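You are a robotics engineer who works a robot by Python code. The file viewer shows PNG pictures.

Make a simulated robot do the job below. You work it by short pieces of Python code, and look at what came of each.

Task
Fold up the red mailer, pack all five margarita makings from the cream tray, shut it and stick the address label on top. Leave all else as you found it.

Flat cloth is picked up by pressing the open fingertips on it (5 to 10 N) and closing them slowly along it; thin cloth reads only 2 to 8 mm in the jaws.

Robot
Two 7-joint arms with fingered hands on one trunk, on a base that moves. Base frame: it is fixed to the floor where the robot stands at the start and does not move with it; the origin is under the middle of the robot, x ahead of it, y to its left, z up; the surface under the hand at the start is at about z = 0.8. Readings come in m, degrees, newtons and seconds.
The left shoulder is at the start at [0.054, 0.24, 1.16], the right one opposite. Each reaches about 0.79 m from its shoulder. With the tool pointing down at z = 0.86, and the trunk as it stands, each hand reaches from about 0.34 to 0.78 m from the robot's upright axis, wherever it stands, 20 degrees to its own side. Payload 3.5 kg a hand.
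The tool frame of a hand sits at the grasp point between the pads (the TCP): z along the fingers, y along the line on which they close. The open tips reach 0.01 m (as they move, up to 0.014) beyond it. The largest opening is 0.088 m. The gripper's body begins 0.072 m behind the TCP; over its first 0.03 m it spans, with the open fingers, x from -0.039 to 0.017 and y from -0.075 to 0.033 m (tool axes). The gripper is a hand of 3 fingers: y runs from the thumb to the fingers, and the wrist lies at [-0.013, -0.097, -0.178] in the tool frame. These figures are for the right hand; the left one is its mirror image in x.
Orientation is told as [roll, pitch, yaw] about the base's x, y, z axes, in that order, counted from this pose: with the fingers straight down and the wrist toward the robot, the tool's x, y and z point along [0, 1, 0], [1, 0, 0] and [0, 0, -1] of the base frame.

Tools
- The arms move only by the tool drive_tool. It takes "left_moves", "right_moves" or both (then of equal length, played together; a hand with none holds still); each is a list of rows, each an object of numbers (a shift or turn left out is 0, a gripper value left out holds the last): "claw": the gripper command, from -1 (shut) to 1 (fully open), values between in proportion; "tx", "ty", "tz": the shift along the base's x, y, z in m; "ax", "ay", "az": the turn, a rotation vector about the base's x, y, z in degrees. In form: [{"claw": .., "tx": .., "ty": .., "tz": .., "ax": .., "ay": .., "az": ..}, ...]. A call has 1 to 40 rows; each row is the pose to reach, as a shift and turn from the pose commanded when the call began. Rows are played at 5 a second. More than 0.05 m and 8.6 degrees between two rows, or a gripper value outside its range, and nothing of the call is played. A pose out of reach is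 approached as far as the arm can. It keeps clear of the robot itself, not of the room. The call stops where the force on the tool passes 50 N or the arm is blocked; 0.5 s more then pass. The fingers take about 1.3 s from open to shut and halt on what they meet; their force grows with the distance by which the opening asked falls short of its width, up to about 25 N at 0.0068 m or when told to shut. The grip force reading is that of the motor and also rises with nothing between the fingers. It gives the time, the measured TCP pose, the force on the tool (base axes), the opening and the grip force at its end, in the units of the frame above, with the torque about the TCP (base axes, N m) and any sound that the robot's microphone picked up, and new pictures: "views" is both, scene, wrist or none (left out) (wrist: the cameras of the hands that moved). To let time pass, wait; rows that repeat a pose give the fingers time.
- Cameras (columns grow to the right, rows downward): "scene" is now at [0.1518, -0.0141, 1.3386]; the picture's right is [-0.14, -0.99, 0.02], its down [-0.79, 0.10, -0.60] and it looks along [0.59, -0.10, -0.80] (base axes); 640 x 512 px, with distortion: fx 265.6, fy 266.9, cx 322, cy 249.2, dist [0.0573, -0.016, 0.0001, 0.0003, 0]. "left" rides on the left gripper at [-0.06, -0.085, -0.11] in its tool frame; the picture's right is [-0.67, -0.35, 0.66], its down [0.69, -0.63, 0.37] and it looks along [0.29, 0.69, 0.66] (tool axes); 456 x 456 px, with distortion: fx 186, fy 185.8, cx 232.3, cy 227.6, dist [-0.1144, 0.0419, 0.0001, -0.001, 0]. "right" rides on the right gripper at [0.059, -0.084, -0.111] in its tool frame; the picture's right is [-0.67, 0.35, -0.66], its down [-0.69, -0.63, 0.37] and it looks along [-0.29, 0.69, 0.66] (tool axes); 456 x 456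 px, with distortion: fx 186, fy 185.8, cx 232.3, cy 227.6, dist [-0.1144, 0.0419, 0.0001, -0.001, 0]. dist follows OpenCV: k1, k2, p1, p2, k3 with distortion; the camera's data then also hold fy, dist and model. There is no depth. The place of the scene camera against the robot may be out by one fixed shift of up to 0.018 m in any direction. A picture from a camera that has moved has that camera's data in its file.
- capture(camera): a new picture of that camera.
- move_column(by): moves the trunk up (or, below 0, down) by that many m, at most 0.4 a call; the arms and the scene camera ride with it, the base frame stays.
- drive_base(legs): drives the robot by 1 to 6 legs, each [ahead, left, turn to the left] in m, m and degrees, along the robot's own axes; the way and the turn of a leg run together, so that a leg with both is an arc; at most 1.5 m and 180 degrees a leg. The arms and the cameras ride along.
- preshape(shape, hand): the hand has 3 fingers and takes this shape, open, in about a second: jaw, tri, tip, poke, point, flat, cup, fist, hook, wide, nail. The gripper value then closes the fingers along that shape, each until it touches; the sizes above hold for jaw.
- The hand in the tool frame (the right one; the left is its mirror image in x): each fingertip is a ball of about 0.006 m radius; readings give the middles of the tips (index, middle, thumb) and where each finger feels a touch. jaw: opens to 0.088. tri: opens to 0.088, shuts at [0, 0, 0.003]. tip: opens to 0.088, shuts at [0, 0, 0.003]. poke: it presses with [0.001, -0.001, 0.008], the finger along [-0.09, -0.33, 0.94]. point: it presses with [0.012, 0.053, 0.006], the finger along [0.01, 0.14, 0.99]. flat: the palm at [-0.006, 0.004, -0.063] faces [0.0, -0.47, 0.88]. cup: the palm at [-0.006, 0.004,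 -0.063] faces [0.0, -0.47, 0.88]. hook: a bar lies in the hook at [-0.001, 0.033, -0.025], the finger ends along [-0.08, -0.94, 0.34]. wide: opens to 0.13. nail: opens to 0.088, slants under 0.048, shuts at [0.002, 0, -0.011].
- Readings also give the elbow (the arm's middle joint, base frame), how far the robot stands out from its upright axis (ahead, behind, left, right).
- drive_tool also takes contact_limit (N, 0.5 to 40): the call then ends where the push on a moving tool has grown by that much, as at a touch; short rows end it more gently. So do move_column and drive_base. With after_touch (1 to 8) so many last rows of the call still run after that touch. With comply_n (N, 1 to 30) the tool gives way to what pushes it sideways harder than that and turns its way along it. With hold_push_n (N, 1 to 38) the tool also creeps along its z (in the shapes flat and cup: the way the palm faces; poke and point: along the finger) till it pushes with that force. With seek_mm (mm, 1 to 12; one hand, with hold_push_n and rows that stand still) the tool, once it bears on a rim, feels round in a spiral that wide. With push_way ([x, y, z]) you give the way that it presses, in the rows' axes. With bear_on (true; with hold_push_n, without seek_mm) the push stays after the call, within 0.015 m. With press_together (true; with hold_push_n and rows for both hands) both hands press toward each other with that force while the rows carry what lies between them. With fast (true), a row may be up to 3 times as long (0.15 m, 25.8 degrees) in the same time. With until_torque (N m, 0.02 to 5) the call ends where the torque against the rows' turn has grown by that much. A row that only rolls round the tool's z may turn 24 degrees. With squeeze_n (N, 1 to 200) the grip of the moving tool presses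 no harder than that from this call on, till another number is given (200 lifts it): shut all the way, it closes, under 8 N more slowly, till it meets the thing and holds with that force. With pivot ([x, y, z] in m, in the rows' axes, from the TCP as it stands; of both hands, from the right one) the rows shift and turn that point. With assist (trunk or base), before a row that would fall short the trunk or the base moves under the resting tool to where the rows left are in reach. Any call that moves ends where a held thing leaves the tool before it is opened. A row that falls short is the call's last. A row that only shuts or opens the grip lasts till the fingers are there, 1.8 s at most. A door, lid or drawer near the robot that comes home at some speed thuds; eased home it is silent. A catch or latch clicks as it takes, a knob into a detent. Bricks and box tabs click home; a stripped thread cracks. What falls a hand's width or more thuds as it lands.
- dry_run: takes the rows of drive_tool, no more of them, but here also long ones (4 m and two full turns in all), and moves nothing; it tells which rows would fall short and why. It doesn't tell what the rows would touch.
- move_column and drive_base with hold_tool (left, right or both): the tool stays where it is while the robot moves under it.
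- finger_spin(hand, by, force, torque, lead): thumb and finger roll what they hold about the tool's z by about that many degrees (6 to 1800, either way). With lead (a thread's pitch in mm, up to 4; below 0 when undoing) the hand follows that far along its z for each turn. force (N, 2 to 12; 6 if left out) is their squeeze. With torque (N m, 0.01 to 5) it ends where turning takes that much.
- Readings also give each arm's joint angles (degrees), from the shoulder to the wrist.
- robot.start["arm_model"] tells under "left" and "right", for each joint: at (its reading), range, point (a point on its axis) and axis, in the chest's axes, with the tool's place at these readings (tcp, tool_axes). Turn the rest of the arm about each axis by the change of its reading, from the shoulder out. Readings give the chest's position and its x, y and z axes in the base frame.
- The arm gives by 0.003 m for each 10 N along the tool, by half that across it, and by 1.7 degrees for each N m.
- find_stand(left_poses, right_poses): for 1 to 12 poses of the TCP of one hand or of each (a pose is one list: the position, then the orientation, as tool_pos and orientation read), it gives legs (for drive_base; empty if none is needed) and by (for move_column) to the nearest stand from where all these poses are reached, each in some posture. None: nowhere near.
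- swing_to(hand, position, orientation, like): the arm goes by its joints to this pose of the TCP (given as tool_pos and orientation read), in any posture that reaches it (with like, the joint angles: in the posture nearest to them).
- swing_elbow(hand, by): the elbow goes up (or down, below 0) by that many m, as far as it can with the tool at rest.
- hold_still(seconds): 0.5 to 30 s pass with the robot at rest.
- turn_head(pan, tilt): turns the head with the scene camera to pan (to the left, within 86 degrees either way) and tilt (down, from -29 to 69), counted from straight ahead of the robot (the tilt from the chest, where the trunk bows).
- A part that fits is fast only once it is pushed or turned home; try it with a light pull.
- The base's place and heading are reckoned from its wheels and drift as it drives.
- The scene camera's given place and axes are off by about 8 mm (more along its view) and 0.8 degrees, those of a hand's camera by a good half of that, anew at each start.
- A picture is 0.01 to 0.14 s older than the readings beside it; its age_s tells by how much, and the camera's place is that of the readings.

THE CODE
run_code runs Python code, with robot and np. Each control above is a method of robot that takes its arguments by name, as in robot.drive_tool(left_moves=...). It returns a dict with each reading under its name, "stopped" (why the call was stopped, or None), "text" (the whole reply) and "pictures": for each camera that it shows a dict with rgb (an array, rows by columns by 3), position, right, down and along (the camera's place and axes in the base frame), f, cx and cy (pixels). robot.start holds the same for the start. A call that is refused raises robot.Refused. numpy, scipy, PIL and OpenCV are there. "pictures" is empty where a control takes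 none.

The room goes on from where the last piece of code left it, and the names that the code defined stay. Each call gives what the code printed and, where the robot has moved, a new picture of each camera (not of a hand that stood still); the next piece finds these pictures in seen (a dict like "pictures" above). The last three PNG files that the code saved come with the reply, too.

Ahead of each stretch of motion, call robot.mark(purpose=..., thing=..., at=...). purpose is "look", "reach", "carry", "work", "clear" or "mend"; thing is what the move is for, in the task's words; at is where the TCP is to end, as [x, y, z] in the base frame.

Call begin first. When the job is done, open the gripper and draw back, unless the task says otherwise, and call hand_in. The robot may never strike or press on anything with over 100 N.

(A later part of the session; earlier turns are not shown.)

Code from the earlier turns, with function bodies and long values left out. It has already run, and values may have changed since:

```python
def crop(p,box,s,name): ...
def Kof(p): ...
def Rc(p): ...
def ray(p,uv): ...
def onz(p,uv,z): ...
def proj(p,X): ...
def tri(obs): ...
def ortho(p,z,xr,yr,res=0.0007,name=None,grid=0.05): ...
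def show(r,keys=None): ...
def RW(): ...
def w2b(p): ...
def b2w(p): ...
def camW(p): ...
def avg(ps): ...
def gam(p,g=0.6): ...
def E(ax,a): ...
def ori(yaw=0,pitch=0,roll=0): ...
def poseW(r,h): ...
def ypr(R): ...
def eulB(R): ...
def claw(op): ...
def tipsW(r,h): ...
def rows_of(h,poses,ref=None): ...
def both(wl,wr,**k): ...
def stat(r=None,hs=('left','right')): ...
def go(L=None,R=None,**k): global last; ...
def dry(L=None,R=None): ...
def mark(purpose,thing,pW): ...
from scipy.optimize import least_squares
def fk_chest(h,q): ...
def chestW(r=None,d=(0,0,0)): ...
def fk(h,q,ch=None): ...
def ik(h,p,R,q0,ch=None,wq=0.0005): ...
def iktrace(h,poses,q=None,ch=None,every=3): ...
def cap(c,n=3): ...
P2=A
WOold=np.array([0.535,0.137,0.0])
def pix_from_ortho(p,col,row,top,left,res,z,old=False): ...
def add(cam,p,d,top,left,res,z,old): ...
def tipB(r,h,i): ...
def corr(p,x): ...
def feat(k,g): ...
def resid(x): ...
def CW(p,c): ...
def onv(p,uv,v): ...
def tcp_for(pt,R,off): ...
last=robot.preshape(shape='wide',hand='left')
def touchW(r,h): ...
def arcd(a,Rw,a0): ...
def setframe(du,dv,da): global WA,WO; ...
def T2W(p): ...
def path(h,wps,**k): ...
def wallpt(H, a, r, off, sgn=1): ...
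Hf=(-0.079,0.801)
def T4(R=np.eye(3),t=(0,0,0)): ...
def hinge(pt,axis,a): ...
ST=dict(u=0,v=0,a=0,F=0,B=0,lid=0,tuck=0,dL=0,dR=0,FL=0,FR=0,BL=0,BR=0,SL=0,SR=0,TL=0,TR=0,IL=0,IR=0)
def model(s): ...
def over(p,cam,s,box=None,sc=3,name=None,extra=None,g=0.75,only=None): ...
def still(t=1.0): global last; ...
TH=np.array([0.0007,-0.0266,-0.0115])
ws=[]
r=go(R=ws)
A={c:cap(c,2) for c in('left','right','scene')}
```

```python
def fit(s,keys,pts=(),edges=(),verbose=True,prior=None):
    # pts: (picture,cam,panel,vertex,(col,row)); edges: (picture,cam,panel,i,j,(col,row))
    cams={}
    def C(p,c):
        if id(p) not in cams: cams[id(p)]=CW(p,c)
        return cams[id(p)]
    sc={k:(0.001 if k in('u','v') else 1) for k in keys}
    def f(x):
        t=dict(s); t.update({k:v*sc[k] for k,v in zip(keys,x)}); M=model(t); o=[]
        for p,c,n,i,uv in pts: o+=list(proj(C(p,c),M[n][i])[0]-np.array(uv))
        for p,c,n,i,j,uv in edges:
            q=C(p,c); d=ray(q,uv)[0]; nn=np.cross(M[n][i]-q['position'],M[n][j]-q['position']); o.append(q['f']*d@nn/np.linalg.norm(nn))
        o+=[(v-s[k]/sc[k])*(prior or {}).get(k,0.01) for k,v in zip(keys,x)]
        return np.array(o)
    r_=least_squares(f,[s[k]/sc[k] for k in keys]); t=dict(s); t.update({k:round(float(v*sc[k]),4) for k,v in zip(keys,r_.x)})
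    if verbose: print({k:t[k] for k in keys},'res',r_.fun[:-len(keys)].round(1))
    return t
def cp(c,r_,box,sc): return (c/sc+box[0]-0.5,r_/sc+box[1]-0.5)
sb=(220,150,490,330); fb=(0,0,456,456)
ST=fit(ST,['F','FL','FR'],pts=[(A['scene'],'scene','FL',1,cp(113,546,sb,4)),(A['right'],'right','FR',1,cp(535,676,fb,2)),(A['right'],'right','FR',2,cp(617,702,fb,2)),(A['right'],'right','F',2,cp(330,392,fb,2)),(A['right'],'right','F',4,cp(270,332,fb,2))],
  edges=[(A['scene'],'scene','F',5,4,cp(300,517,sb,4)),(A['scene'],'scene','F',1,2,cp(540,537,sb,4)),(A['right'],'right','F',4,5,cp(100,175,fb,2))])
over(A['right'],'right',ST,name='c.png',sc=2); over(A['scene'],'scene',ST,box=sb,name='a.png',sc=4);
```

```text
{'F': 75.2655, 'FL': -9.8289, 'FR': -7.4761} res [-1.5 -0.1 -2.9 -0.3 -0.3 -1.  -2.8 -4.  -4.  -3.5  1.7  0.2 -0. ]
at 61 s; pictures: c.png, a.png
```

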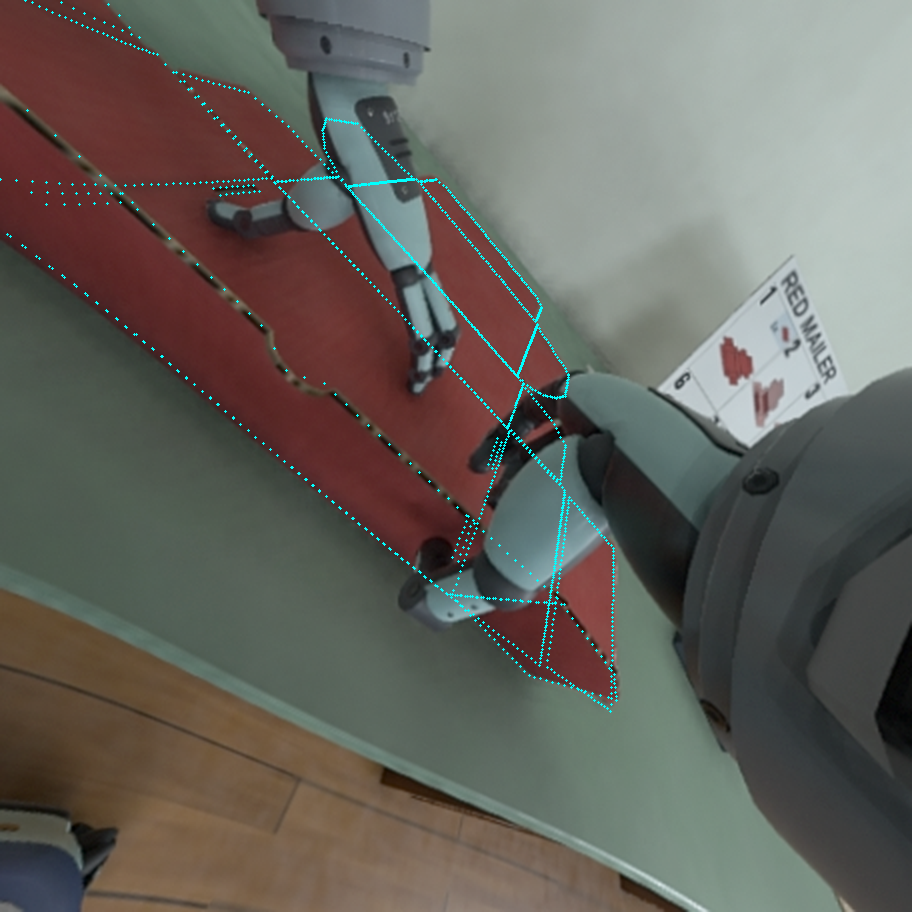

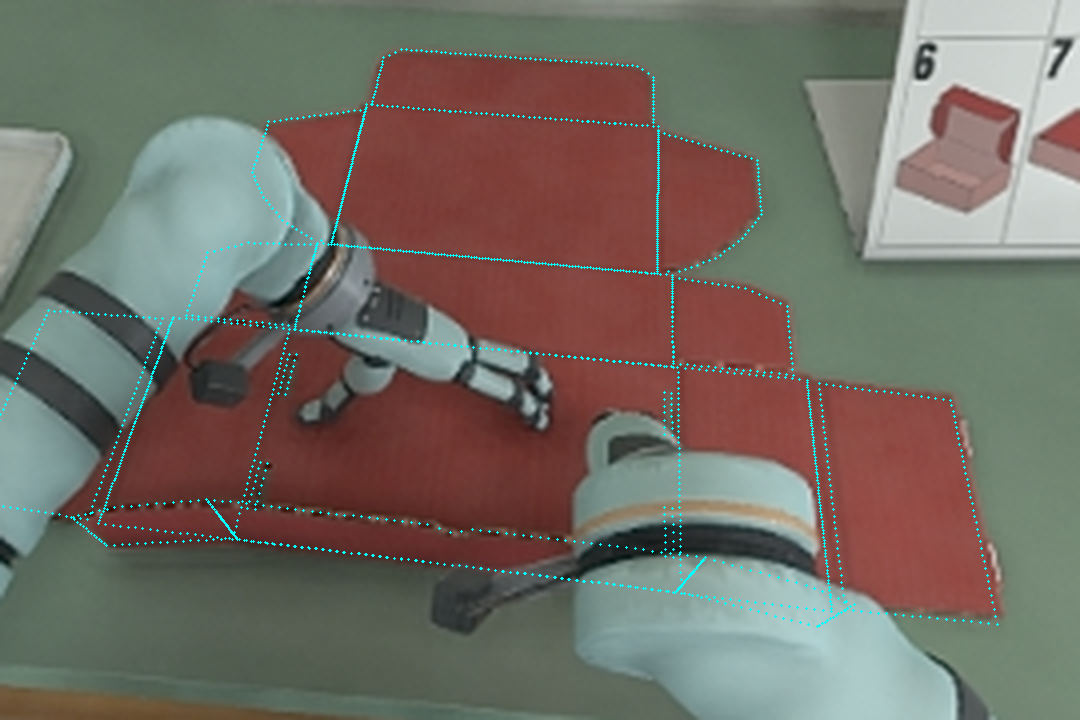

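```python
setframe(ST['u'],ST['v'],ST['a']); ST.update(u=0,v=0,a=0)
p,R_=poseW(last,'right'); Rr=ori(0,0)
FJ=np.array([-0.002,0.0497,0.003])
mark("reach","red mailer front right ear",[-0.16,-0.175,0.86])
R=path('right',[(p+[-0.002,-0.01,0.03],R_),([-0.125,-0.15,0.895],Rr)],step=0.035); dry(R=R+path('right',[([-0.165,-0.176,0.858],Rr)],start=R[-1][:2]))
r=go(R=R)
last=robot.preshape(shape='jaw',hand='right'); print(tipsW(last,'right'))
```

```text
frame [0.5269 0.1513 0.    ] -9.857544216761344
every row is in reach
right fingertips at the last pose, as now bent (base frame): [[0.36, 0.002, 0.867], [0.331, -0.002, 0.897], [0.309, 0.011, 0.869]]
t 62.0 stopped: None
  right W [-0.1246 -0.1475  0.8949] ypr [0.6 0.2 0.1] F [-0.7  0.3 -0.9] gap 0.0396 grip 0.0
  > left_still pressing with: 15
  > left_touch: [-, [0.0082, 0.0746, -0.0055], [-0.0008, -0.071, -0.009]]
  > right joints allow a turn about the tool's z of: [30.0, -330.0]
[[-0.0748 -0.1415  0.8929]
 [-0.0797 -0.1556  0.8906]
 [-0.1732 -0.1457  0.892 ]]
at 63 s; pictures: scene, right
```

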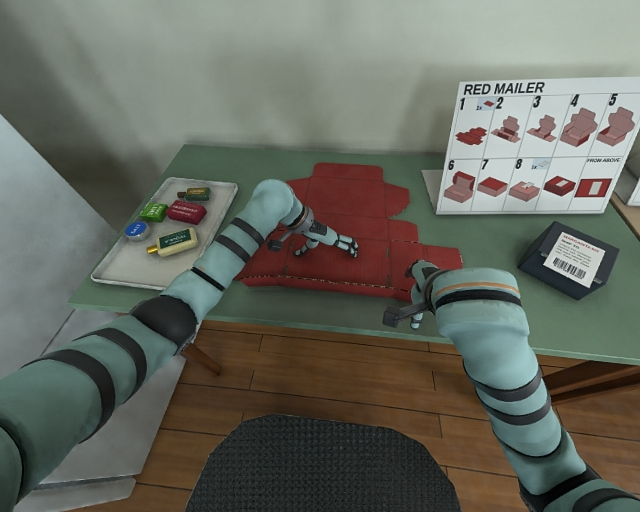

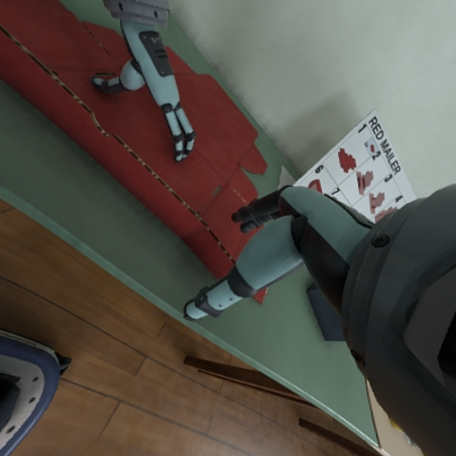

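```python
def fing(u,v,z,gap,R_,h='right'):   # TCP so that the middle between index and middle tips is at (u,v,z)
    return (tcp_for([u,v,z],R_,[-0.002 if h=='right' else 0.002,gap/2+0.006,0.003]),R_,claw(gap))
Rr=ori(0,0)
ws=[fing(-0.105,-0.166,0.892,0.075,Rr),fing(-0.126,-0.175,0.88,0.07,Rr),fing(-0.124,-0.176,0.856,0.066,Rr),fing(-0.104,-0.176,0.853,0.064,Rr),fing(-0.081,-0.174,0.853,0.06,Rr),fing(-0.055,-0.165,0.853,0.057,Rr),fing(-0.04,-0.147,0.853,0.054,Rr),fing(-0.039,-0.12,0.853,0.05,Rr),fing(-0.049,-0.097,0.853,0.038,Rr),fing(-0.06,-0.085,0.853,0.027,Rr),fing(-0.065,-0.081,0.853,0.022,Rr)]
dry(R=ws)
mark("work","red mailer front right ear",ws[-1][0])
r=go(R=ws,squeeze_n=8); print(tipsW(r,'right'),touchW(r,'right'))
A={c:cap(c,2) for c in('left','right','scene')}
ST.update(FR=158)
over(A['left'],'left',ST,name='b.png',box=(150,0,400,200),sc=4,only=['F','FR','base']); over(A['right'],'right',ST,name='c.png',sc=2,only=['F','FR','base','FL']);
```

```text
right hand would fall short: row 2 (row 2: joint 4 at its end (1 is at the shoulder); short by 0.022 m and 0.0 degrees; another posture of the arm reaches the last pose; with assist the robot looks for a place from which the rows are in reach)
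right fingertips at the last pose, as now bent (base frame): [[0.481, 0.081, 0.854], [0.479, 0.066, 0.853], [0.383, 0.093, 0.855]]
t 64.0 stopped: None
  right W [-0.1506 -0.1667  0.8943] ypr [-0.1  0.2  0.1] F [-0.1  0.7 -0.4] gap 0.0684 grip 0.1
  > left_still pressing with: 15
  > left_touch: [-, [0.0074, 0.0741, -0.0058], [-0.0014, -0.0704, -0.0078]]
  > right hand out of reach, approached as far as the arm can: row 2 (row 2: joint 4 at its end (1 is at the shoulder); short by 0.023 m and 0.0 degrees)
  > right joints allow a turn about the tool's z of: [10.0, 0.0]
[[-0.1106 -0.1612  0.8914]
 [-0.1095 -0.1761  0.8912]
 [-0.1919 -0.1657  0.8919]] None
at 64 s; pictures: scene, right, b.png, c.png
```

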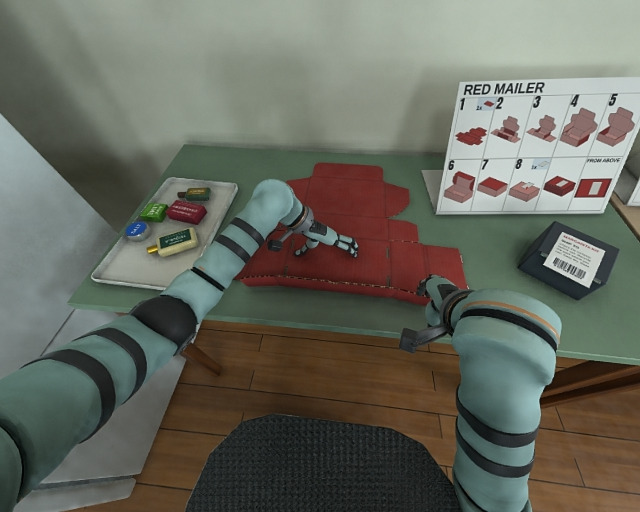

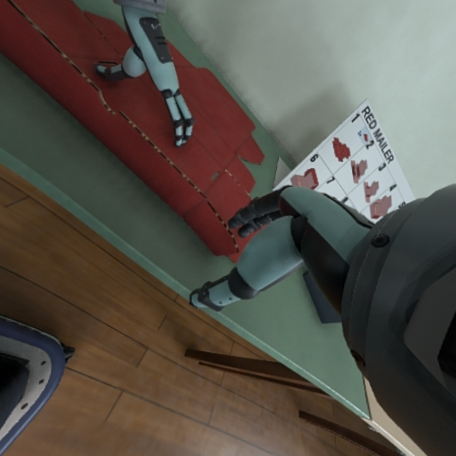

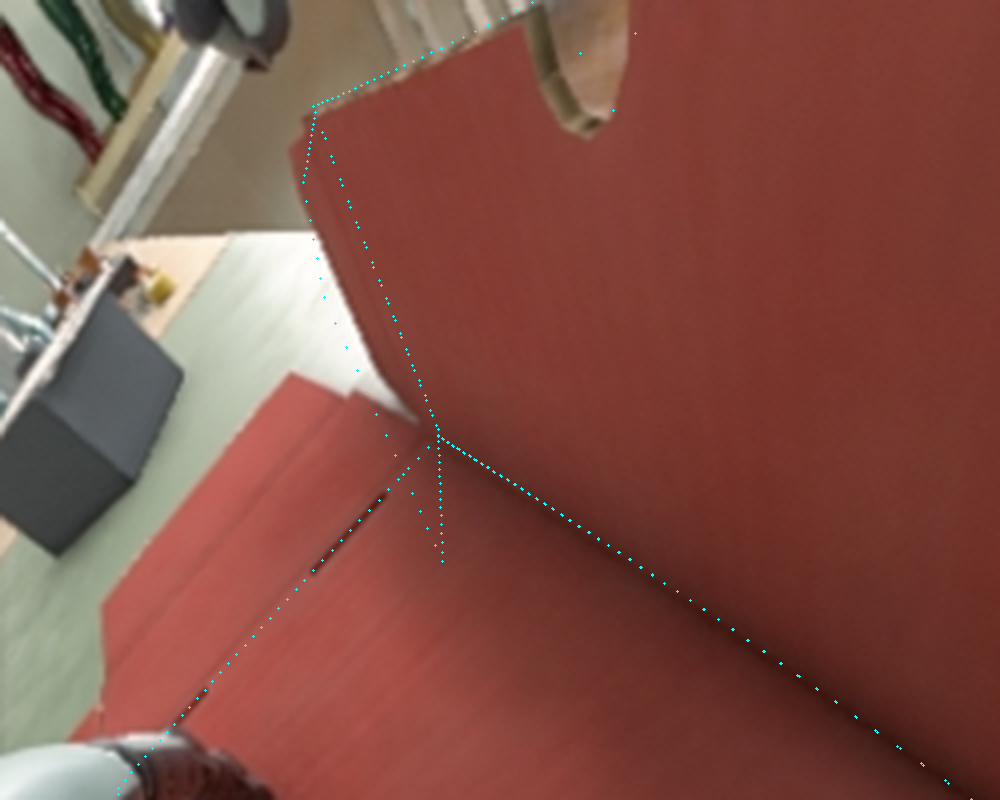

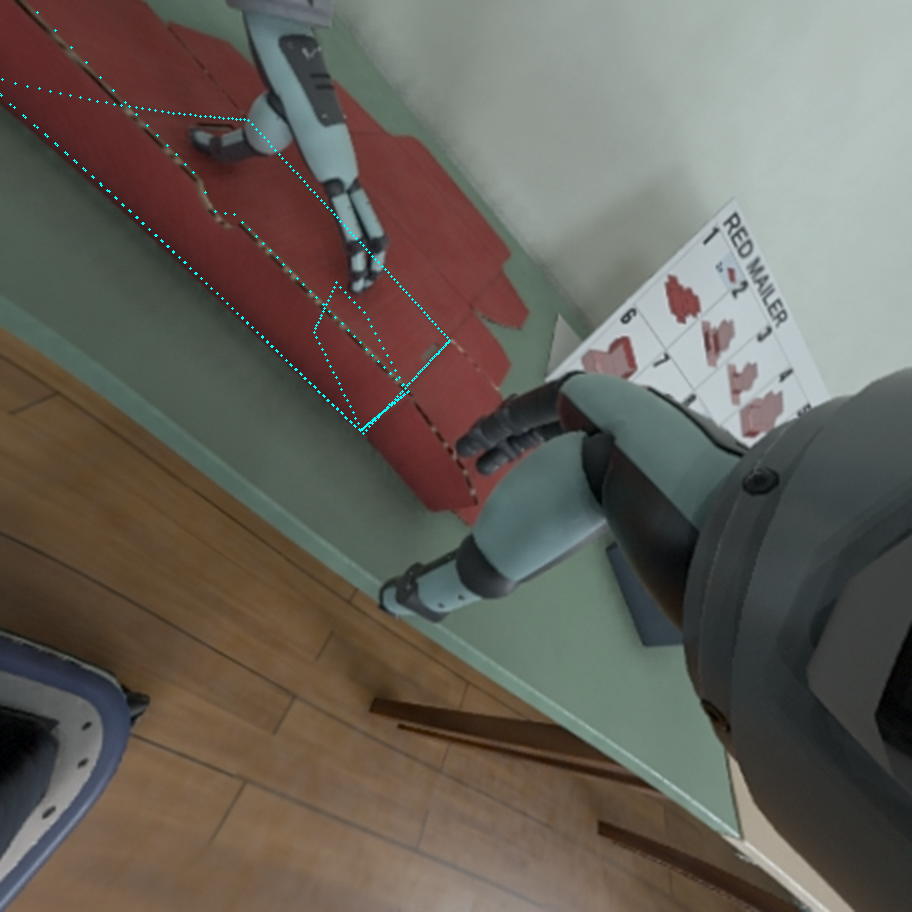

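```python
def ok(L=None,R=None):
    a={}
    if L is not None: a['left_moves']=rows_of('left',L)
    if R is not None: a['right_moves']=rows_of('right',R)
    r=robot.dry_run(**a); good='every row is in reach' in r['text']
    if not good: print('DRY:',r['text'])
    return good
_go=go
def go(L=None,R=None,force=False,**k):
    if not force and not ok(L,R): raise RuntimeError('not in reach')
    return _go(L,R,**k)
Ra,Rb,Rr=ori(0,-7),ori(0,-10),ori(0,0)
ws=[fing(-0.121,-0.174,0.882,0.055,Ra),fing(-0.127,-0.176,0.868,0.055,Rb),fing(-0.124,-0.176,0.855,0.055,Rb),fing(-0.104,-0.176,0.853,0.055,Ra),fing(-0.081,-0.174,0.853,0.055,ori(0,-3)),fing(-0.055,-0.165,0.853,0.055,Rr),fing(-0.04,-0.147,0.853,0.055,Rr),fing(-0.039,-0.12,0.853,0.05,Rr),fing(-0.049,-0.097,0.853,0.038,Rr),fing(-0.06,-0.085,0.853,0.027,Rr),fing(-0.065,-0.081,0.853,0.022,Rr)]
mark("work","red mailer front right ear",ws[-1][0])
r=go(R=ws,squeeze_n=8); print(tipsW(r,'right'),touchW(r,'right'))
A={c:cap(c,2) for c in('left','right','scene')}
over(A['left'],'left',ST,name='b.png',box=(150,0,400,200),sc=4,only=['F','FR','base']); over(A['right'],'right',ST,name='c.png',sc=2,only=['F','FR','base','FL']);
```

```text
DRY: right hand would fall short: row 1 (row 1: the arm would meet the robot's body; short by 0.003 m and 3.0 degrees; another posture of the arm reaches the last pose; with assist the robot looks for a place from which the rows are in reach)
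right fingertips at the last pose, as now bent (base frame): [[0.474, 0.084, 0.853], [0.473, 0.07, 0.853], [0.393, 0.093, 0.854]]
Traceback (most recent call last):
  File "code44", line 16, in <module>
    r=go(R=ws,squeeze_n=8); print(tipsW(r,'right'),touchW(r,'right'))
  File "code44", line 11, in go
    if not force and not ok(L,R): raise RuntimeError('not in reach')
                                  ^^^^^^^^^^^^^^^^^^^^^^^^^^^^^^^^^^
RuntimeError: not in reach
at 64 s; pictures: scene
```

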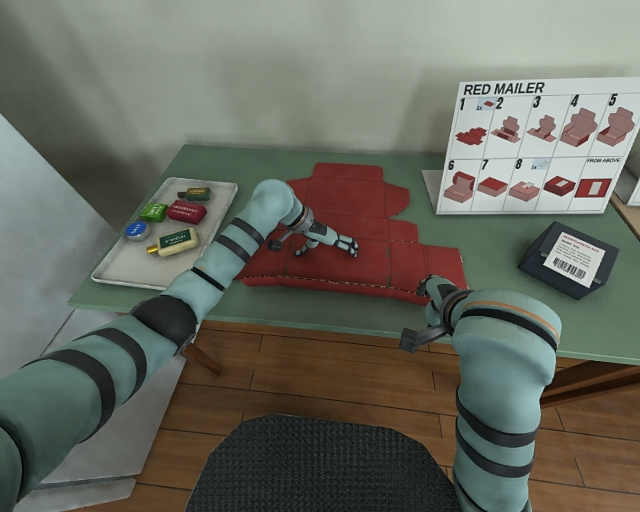

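```python
print(last['right_joint angles'],b2w(last['right_elbow']),chestW())
def earR(y,pt,g=0.05):
    Ra,Rb,Rc_,Rr=ori(y*0.45,pt*0.45),ori(y*0.85,pt*0.85),ori(y,pt),ori(0,0)
    return [fing(-0.117,-0.172,0.882,g,Ra),fing(-0.127,-0.176,0.868,g,Rb),fing(-0.124,-0.176,0.855,g,Rc_),fing(-0.104,-0.176,0.853,g,Rc_),fing(-0.081,-0.174,0.853,0.055,Rb),fing(-0.055,-0.165,0.853,0.055,Ra),fing(-0.04,-0.147,0.853,0.055,Rr),fing(-0.039,-0.12,0.853,0.05,Rr),fing(-0.049,-0.097,0.853,0.038,Rr),fing(-0.06,-0.085,0.853,0.027,Rr),fing(-0.065,-0.081,0.853,0.022,Rr)]
for y,pt,g in((0,0,0.03),(15,0,0.04),(0,10,0.04),(12,8,0.04),(-12,0,0.04)):
    print(y,pt,g,ok(R=earR(y,pt,g)))
```

```text
[5.9, -4.5, -18.1, 144.2, 34.1, -137.3, 61.7] [-0.4333 -0.2368  0.8583] (array([-0.4998, -0.0315,  1.1635]), array([[ 0.9915, -0.0404,  0.1236],
       [ 0.0402,  0.9992,  0.0047],
       [-0.1237,  0.0003,  0.9923]]))
0 0 0.03 True
15 0 0.04 True
0 10 0.04 True
DRY: right hand would fall short: row 2 (row 2: joint 4 at its end (1 is at the shoulder); short by 0.015 m and 5.0 degrees; another posture of the arm reaches the last pose; with assist the robot looks for a place from which the rows are in reach)
right fingertips at the last pose, as now bent (base frame): [[0.474, 0.084, 0.853], [0.473, 0.07, 0.853], [0.393, 0.093, 0.854]]
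12 8 0.04 False
-12 0 0.04 True
at 64 s; pictures: scene
```

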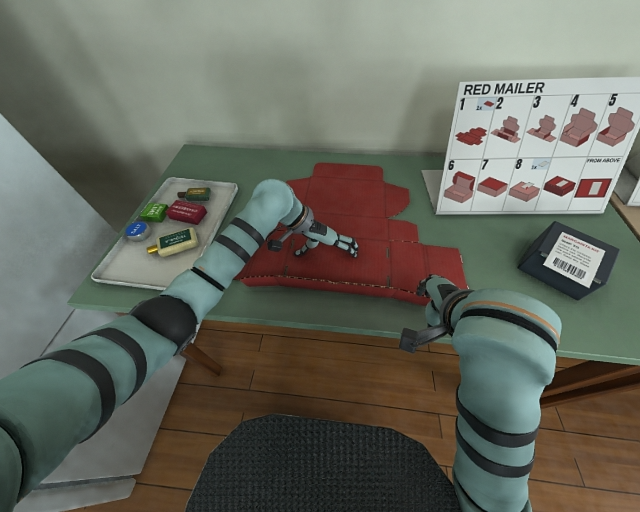

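```python
ws=[fing(-0.118,-0.171,0.89,0.034,Rr),fing(-0.126,-0.174,0.884,0.03,Rr)]+earR(0,0,0.03)[1:]
mark("work","red mailer front right ear",ws[-1][0])
r=go(R=ws,squeeze_n=8); print(tipsW(r,'right'),touchW(r,'right'),r['right_joint angles'])
A={c:cap(c,2) for c in('left','right','scene')}
over(A['left'],'left',ST,name='b.png',box=(150,0,400,200),sc=4,only=['F','FR','base']); over(A['right'],'right',ST,name='c.png',sc=2,only=['F','FR','base','FL']);
```

```text
t 67.0 stopped: None
  right W [-0.0794 -0.0803  0.8566] ypr [-0.1 -0.1 -0.3] F [-1.1 -0.5  1.1] gap 0.0239 grip 8.3
  > left_still pressing with: 15
  > left_touch: [-, [0.0076, 0.0738, -0.005], [-0.0009, -0.0709, -0.0091]]
  > right_touch: [-, [-0.0088, 0.0442, -0.0217], -]
  > right joints allow a turn about the tool's z of: [30.0, -320.0]
[[-0.0648 -0.0758  0.8548]
 [-0.0632 -0.0896  0.8538]
 [-0.0956 -0.0803  0.8542]] [None, array([-0.0352, -0.0891,  0.8783]), None] [27.9, 12.3, -36.1, 120.6, 41.9, -130.1, 92.7]
at 67 s; pictures: scene, right, b.png, c.png
```

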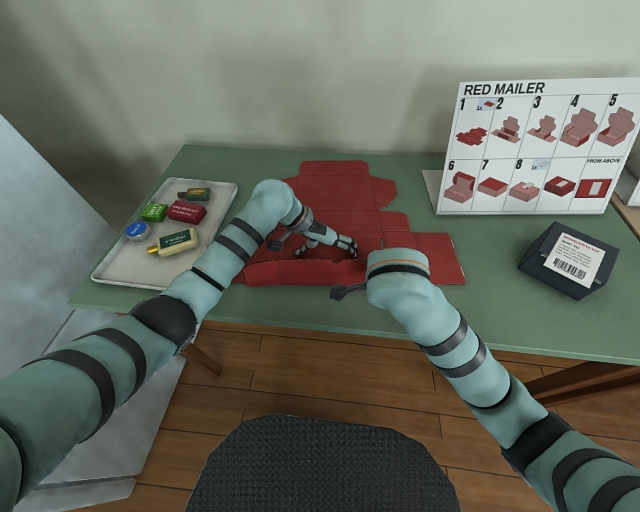

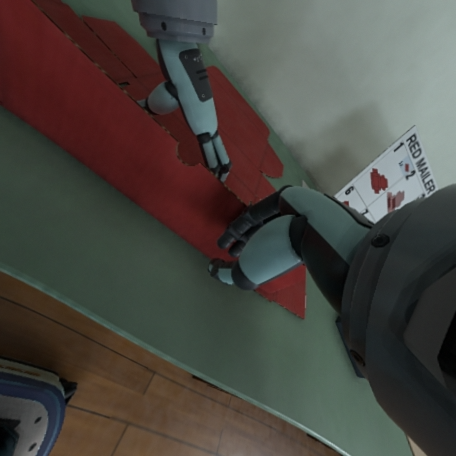

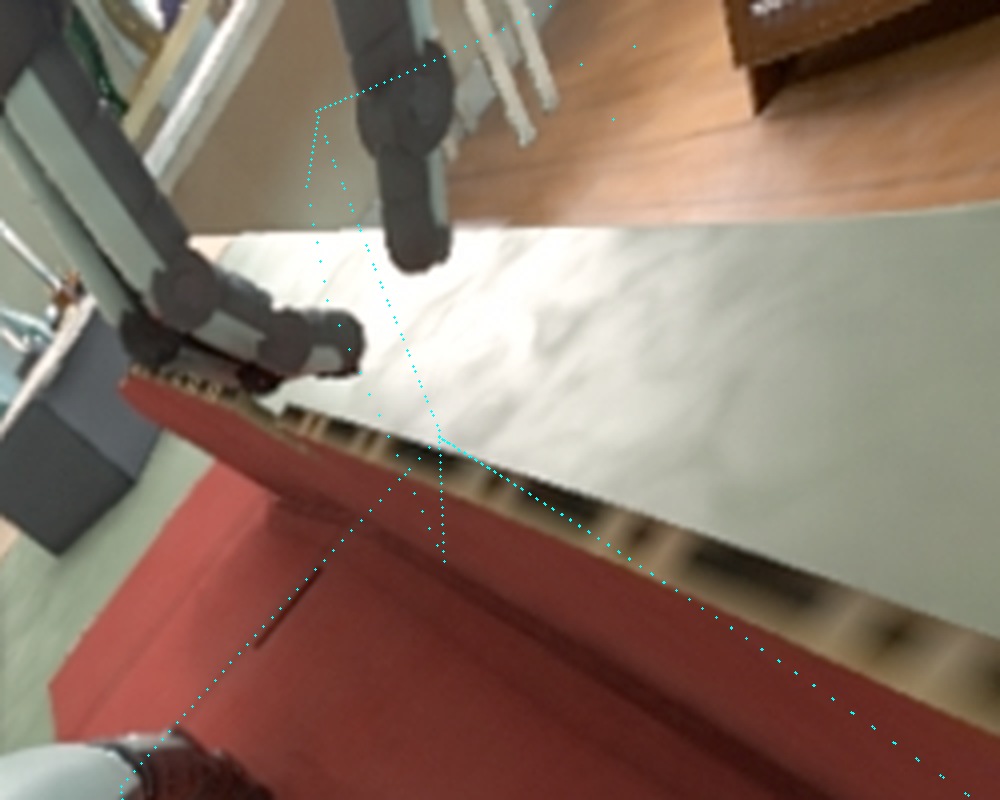

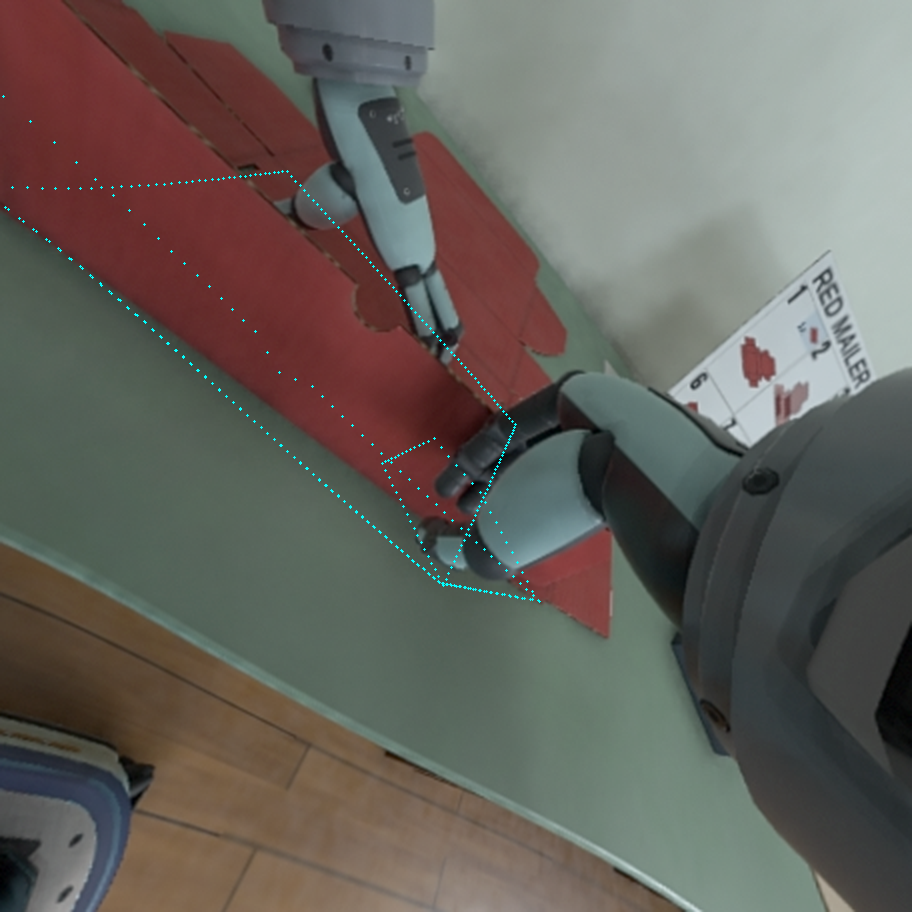

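```python
ST.update(FR=0)
ST=fit(ST,['u','v','a'],pts=[(A['scene'],'scene','IR',2,(450,233.5)),(A['scene'],'scene','IR',1,(466,283.5)),(A['scene'],'scene','dR',5,(393.5,181)),(A['scene'],'scene','BR',2,(406,215.5)),(A['scene'],'scene','tuck',5,(300,175))])
ST['F']=100
over(A['scene'],'scene',ST,box=sb,name='a.png',sc=4); over(A['left'],'left',ST,name='b.png',sc=2)
# finger outline of the left hand, jaw open, from picture P2
def toolplane(p,cam,r_,h,uv,xt,fixed=None):
    q=CW(p,cam); pp,R_=fixed or poseW(r_,h); o=(q['position']-pp)@R_; d=ray(q,uv)[0]@R_; return (o+d*(xt-o[0])/d[0]).round(4)
pB=np.array([0.0088,0.0656,0.8358])@E('z',-7.7).T+(np.array([-0.002,0.007,0])@E('z',-7.7).T+WOold)
fx=(b2w(pB),RW().T@E('z',-7.7)@ori(-84.9))
for nm,c,xt in(('MCP',(775,365),-0.016),('PIP',(670,597),-0.016),('DIP',(620,712),-0.012),('tip',(603,775),-0.005),('tMCP',(400,180),-0.003),('tIP',(238,250),-0.008),('ttip',(185,322),0),('tbase',(600,40),0),('palmback',(835,150),-0.005)):
    print(nm,toolplane(P2['right'],'right',None,'left',(130+c[0]/8-.5,60+c[1]/8-.5),xt,fx))
for nm,c,xt in(('MCP',(30,30),0.018),('PIP',(188,290),0.016),('DIP',(283,340),0.012),('tip',(335,340),0.005),('tIP',(405,110),0.008),('ttip',(415,240),0)):
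    print('R24',nm,toolplane(A['left'],'left',last,'right',(150+c[0]/4-.5,c[1]/4-.5),xt))
print(last['right_fingertips'])
```

```text
{'u': 0.0141, 'v': 0.0028, 'a': 7.4214} res [-1.9 -0.3  0.6  0.7  1.2 -0.3  1.  -0.7 -0.8  0.1]
MCP [-0.016   0.025  -0.0674]
PIP [-0.016   0.0371 -0.0314]
DIP [-0.012   0.0439 -0.0104]
tip [-0.005   0.0492  0.0024]
tMCP [-0.003  -0.0351 -0.0415]
tIP [-0.008  -0.0467 -0.0166]
ttip [ 0.     -0.0502  0.0008]
tbase [ 0.     -0.025  -0.0766]
palmback [-0.005   0.0099 -0.0925]
R24 MCP [ 0.018   0.0218 -0.0638]
R24 PIP [ 0.016   0.0282 -0.029 ]
R24 DIP [ 0.012   0.0209 -0.0096]
R24 tip [0.005  0.0124 0.0001]
R24 tIP [ 0.008  -0.0204 -0.0164]
R24 ttip [ 0.     -0.0126  0.001 ]
[[0.0046, 0.0146, 0.0018], [-0.0092, 0.0162, 0.0028], [0.0, -0.0162, 0.0024]]
at 67 s; pictures: a.png, b.png
```

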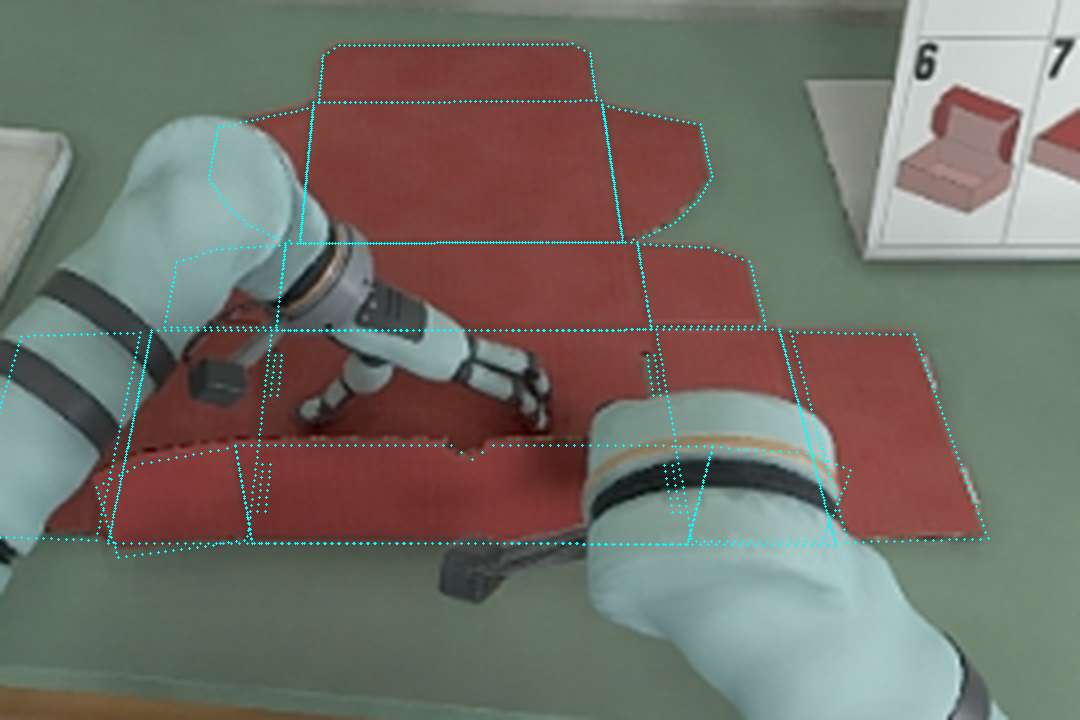

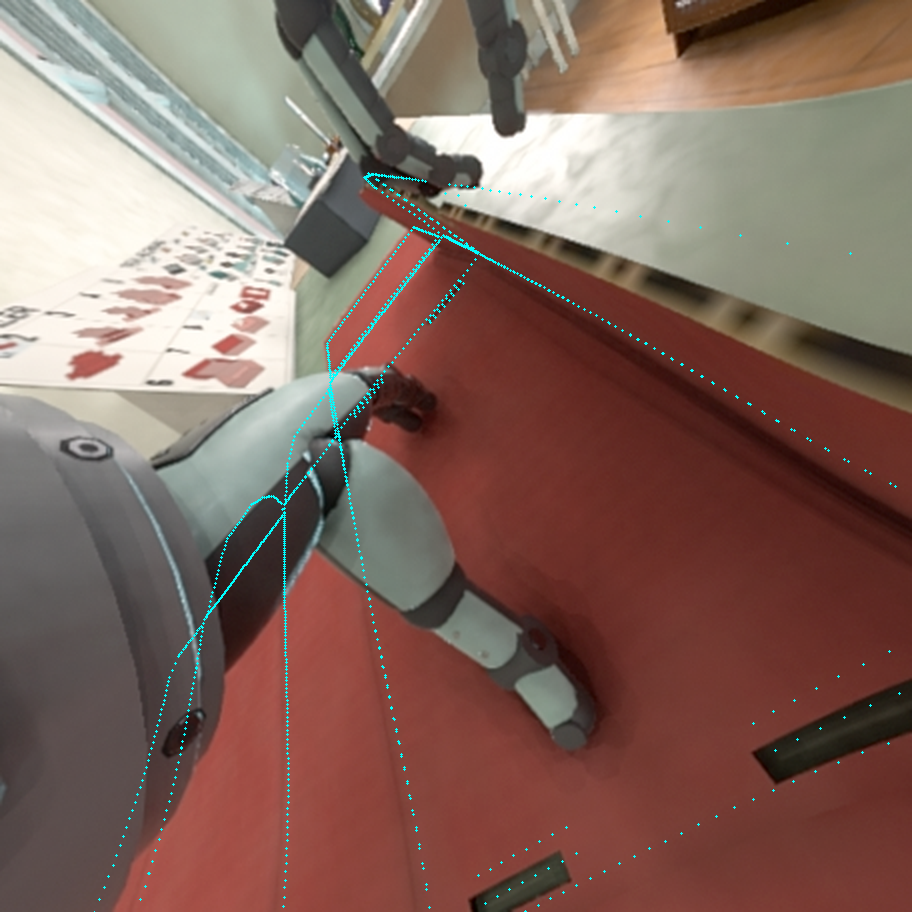

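```python
o=still(0.8)
print(np.array(last['left_wrist_torque'])@RW(),touchW(last,'left'),poseW(last,'left')[0])
ortho(CW(A['scene'],'scene'),0.8025,(-0.22,0.44),(-0.33,0.36),0.0006,'a.png',grid=0.02)
crop(gam(A['right']),(200,170,330,340),6,'b.png'); crop(gam(A['left']),(140,50,280,150),8,'c.png')
```

```text
t 68.0 {'left': array([ 2.37,  2.18, 13.64]), 'right': array([-1.41, -0.42,  0.63])} torque R [ 0.05  -0.052 -0.07 ]
[ 0.1709  0.0094 -0.01  ] [None, array([ 0.0315, -0.0429,  0.8021]), array([0.0082, 0.0999, 0.8027])] [0.016  0.0298 0.7953]
at 68 s; pictures: scene, a.png, b.png, c.png
```

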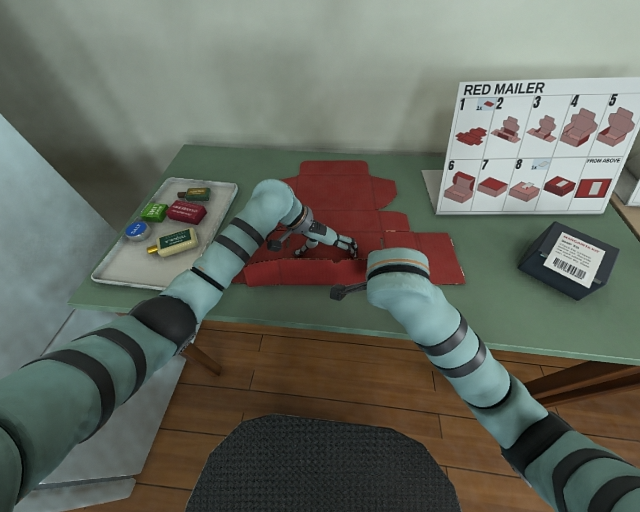

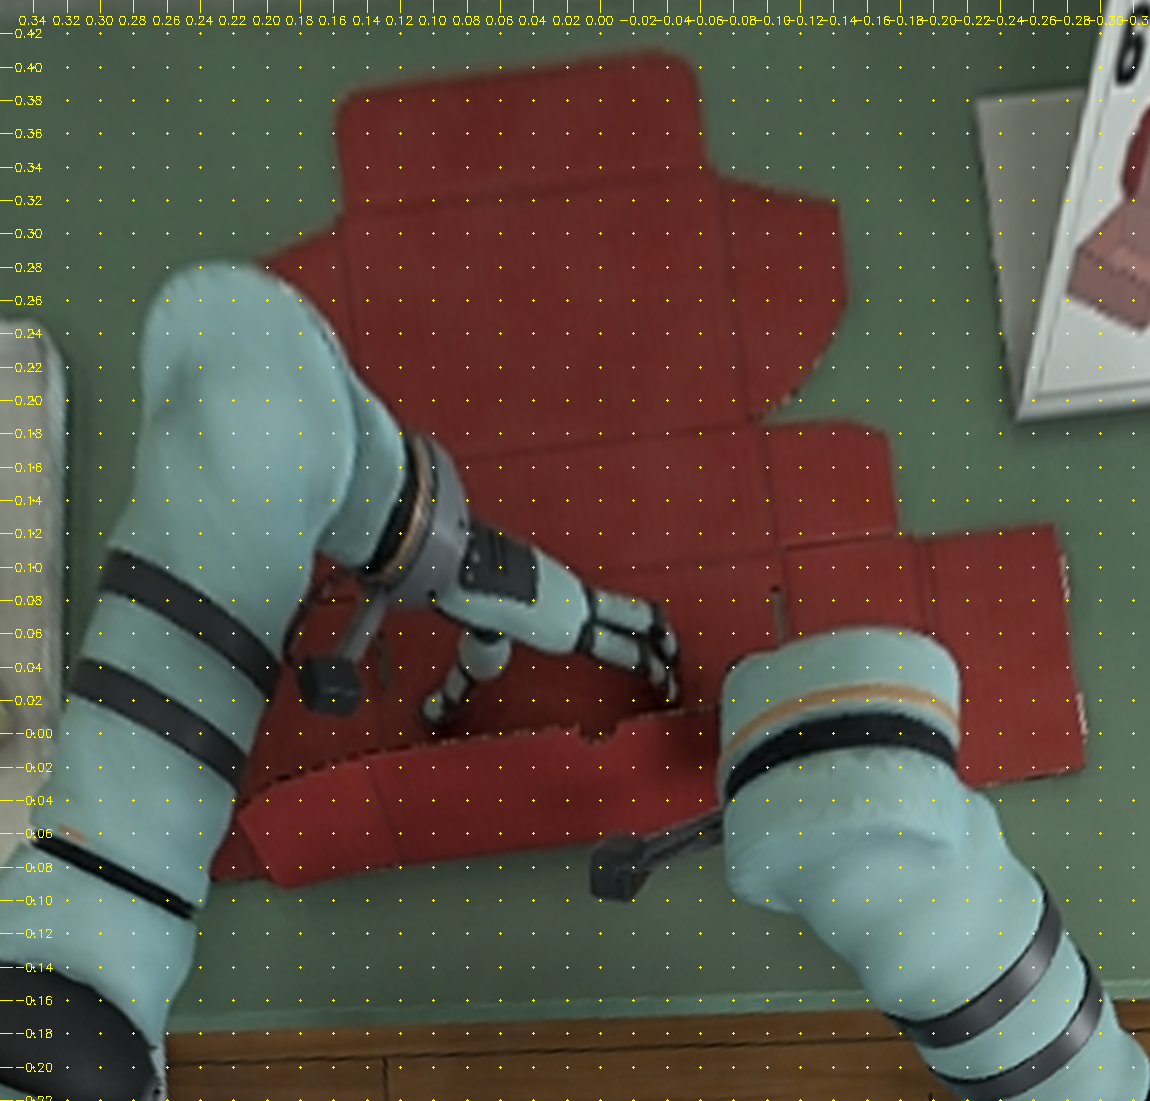

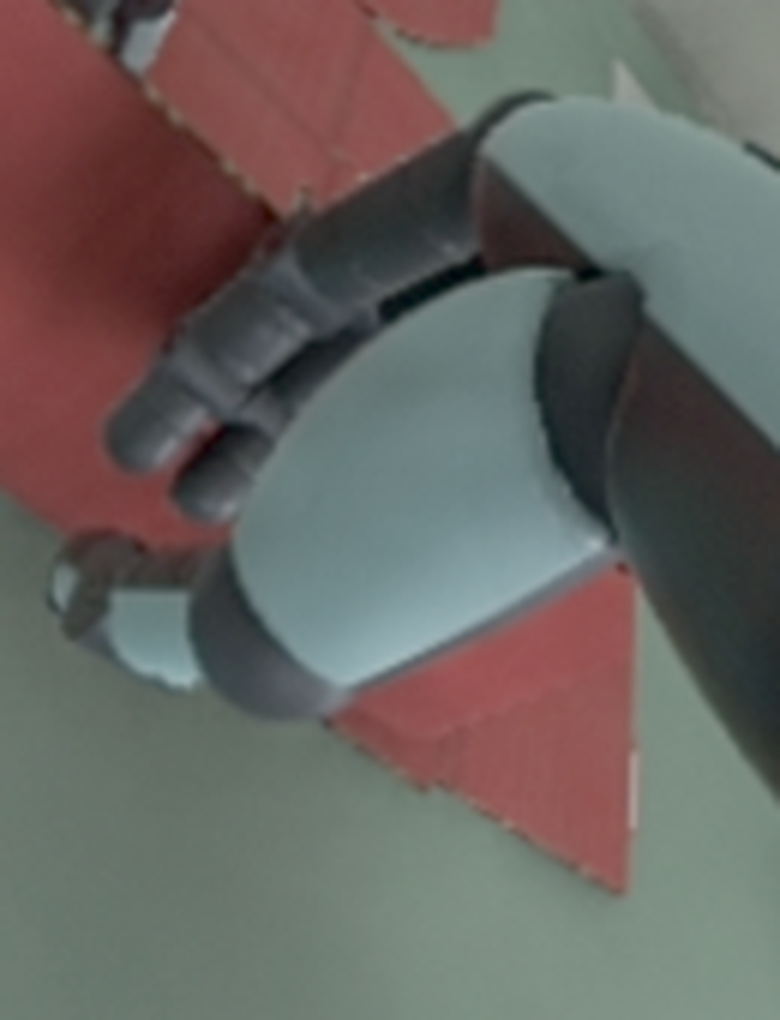

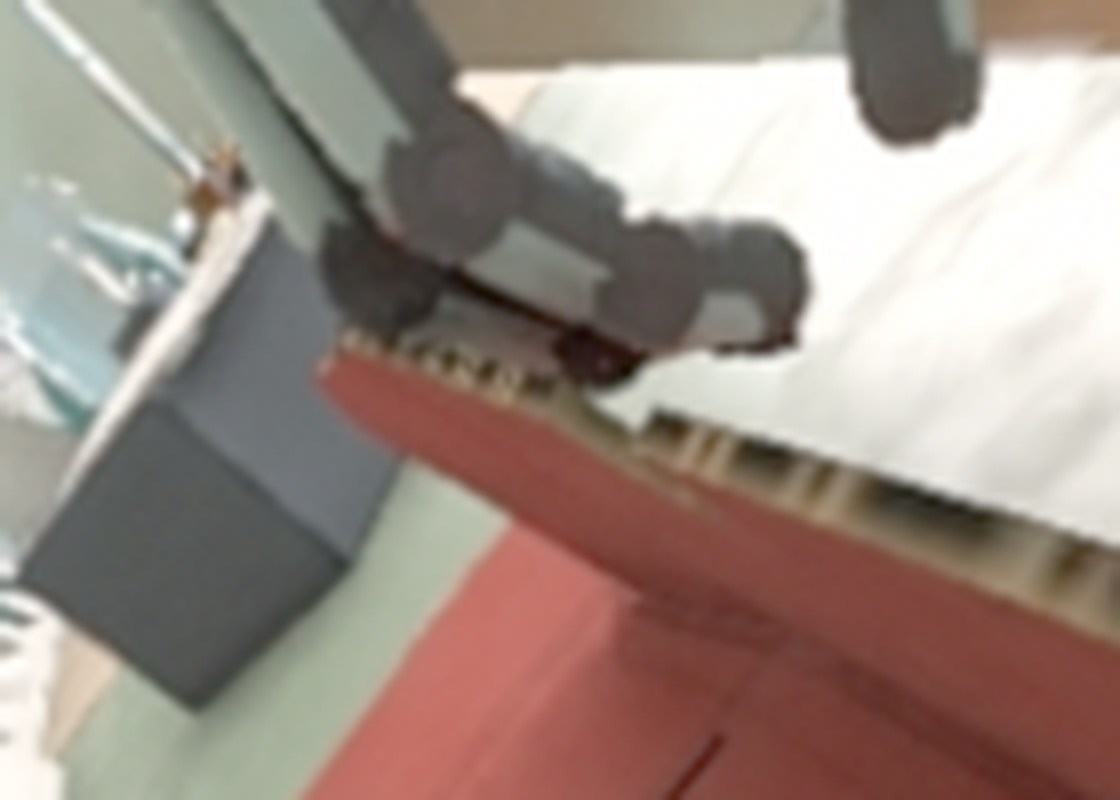

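```python
setframe(ST['u'],ST['v'],ST['a']); ST.update(u=0,v=0,a=0)
p,R_=poseW(last,'right'); print(p,ypr(R_))
mark("mend","red mailer front right ear",[-0.092,-0.165,0.9])
R=path('right',[(p+[-0.022,-0.008,0.018],R_,claw(0.03)),([-0.108,-0.125,0.896],ori(2)),([-0.092,-0.165,0.9],ori(8))],step=0.03)
r=go(R=R); print(tipsW(r,'right'),r['right_joint angles'])
A={c:cap(c,2) for c in('left','right','scene')}
ST.update(F=76,FR=10)
over(A['left'],'left',ST,name='b.png',box=(150,0,400,200),sc=4,only=['F','FR','base']); over(A['right'],'right',ST,name='c.png',sc=2,only=['F','FR','base','FL','SR','IR']);
```

```text
frame [0.5412 0.1517 0.    ] -2.4361442167613436
[-0.1039 -0.0704  0.8566] [-7.6639 -0.1    -0.3   ]
t 69.7 stopped: None
  right W [-0.0935 -0.164   0.8998] ypr [ 7.8 -0.2 -0.2] F [ 0.9 -0.3 -0.1] gap 0.0291 grip 0.0
  > left_still pressing with: 15
  > left_touch: [-, [0.0084, 0.0758, -0.006], [-0.0016, -0.0707, -0.0093]]
  > right joints allow a turn about the tool's z of: [60.0, -300.0]
[[-0.0729 -0.1564  0.8956]
 [-0.071  -0.1708  0.8957]
 [-0.1158 -0.1666  0.8964]] [27.1, 28.2, -19.1, 127.7, 63.5, -120.6, 69.5]
at 70 s; pictures: scene, right, b.png, c.png
```

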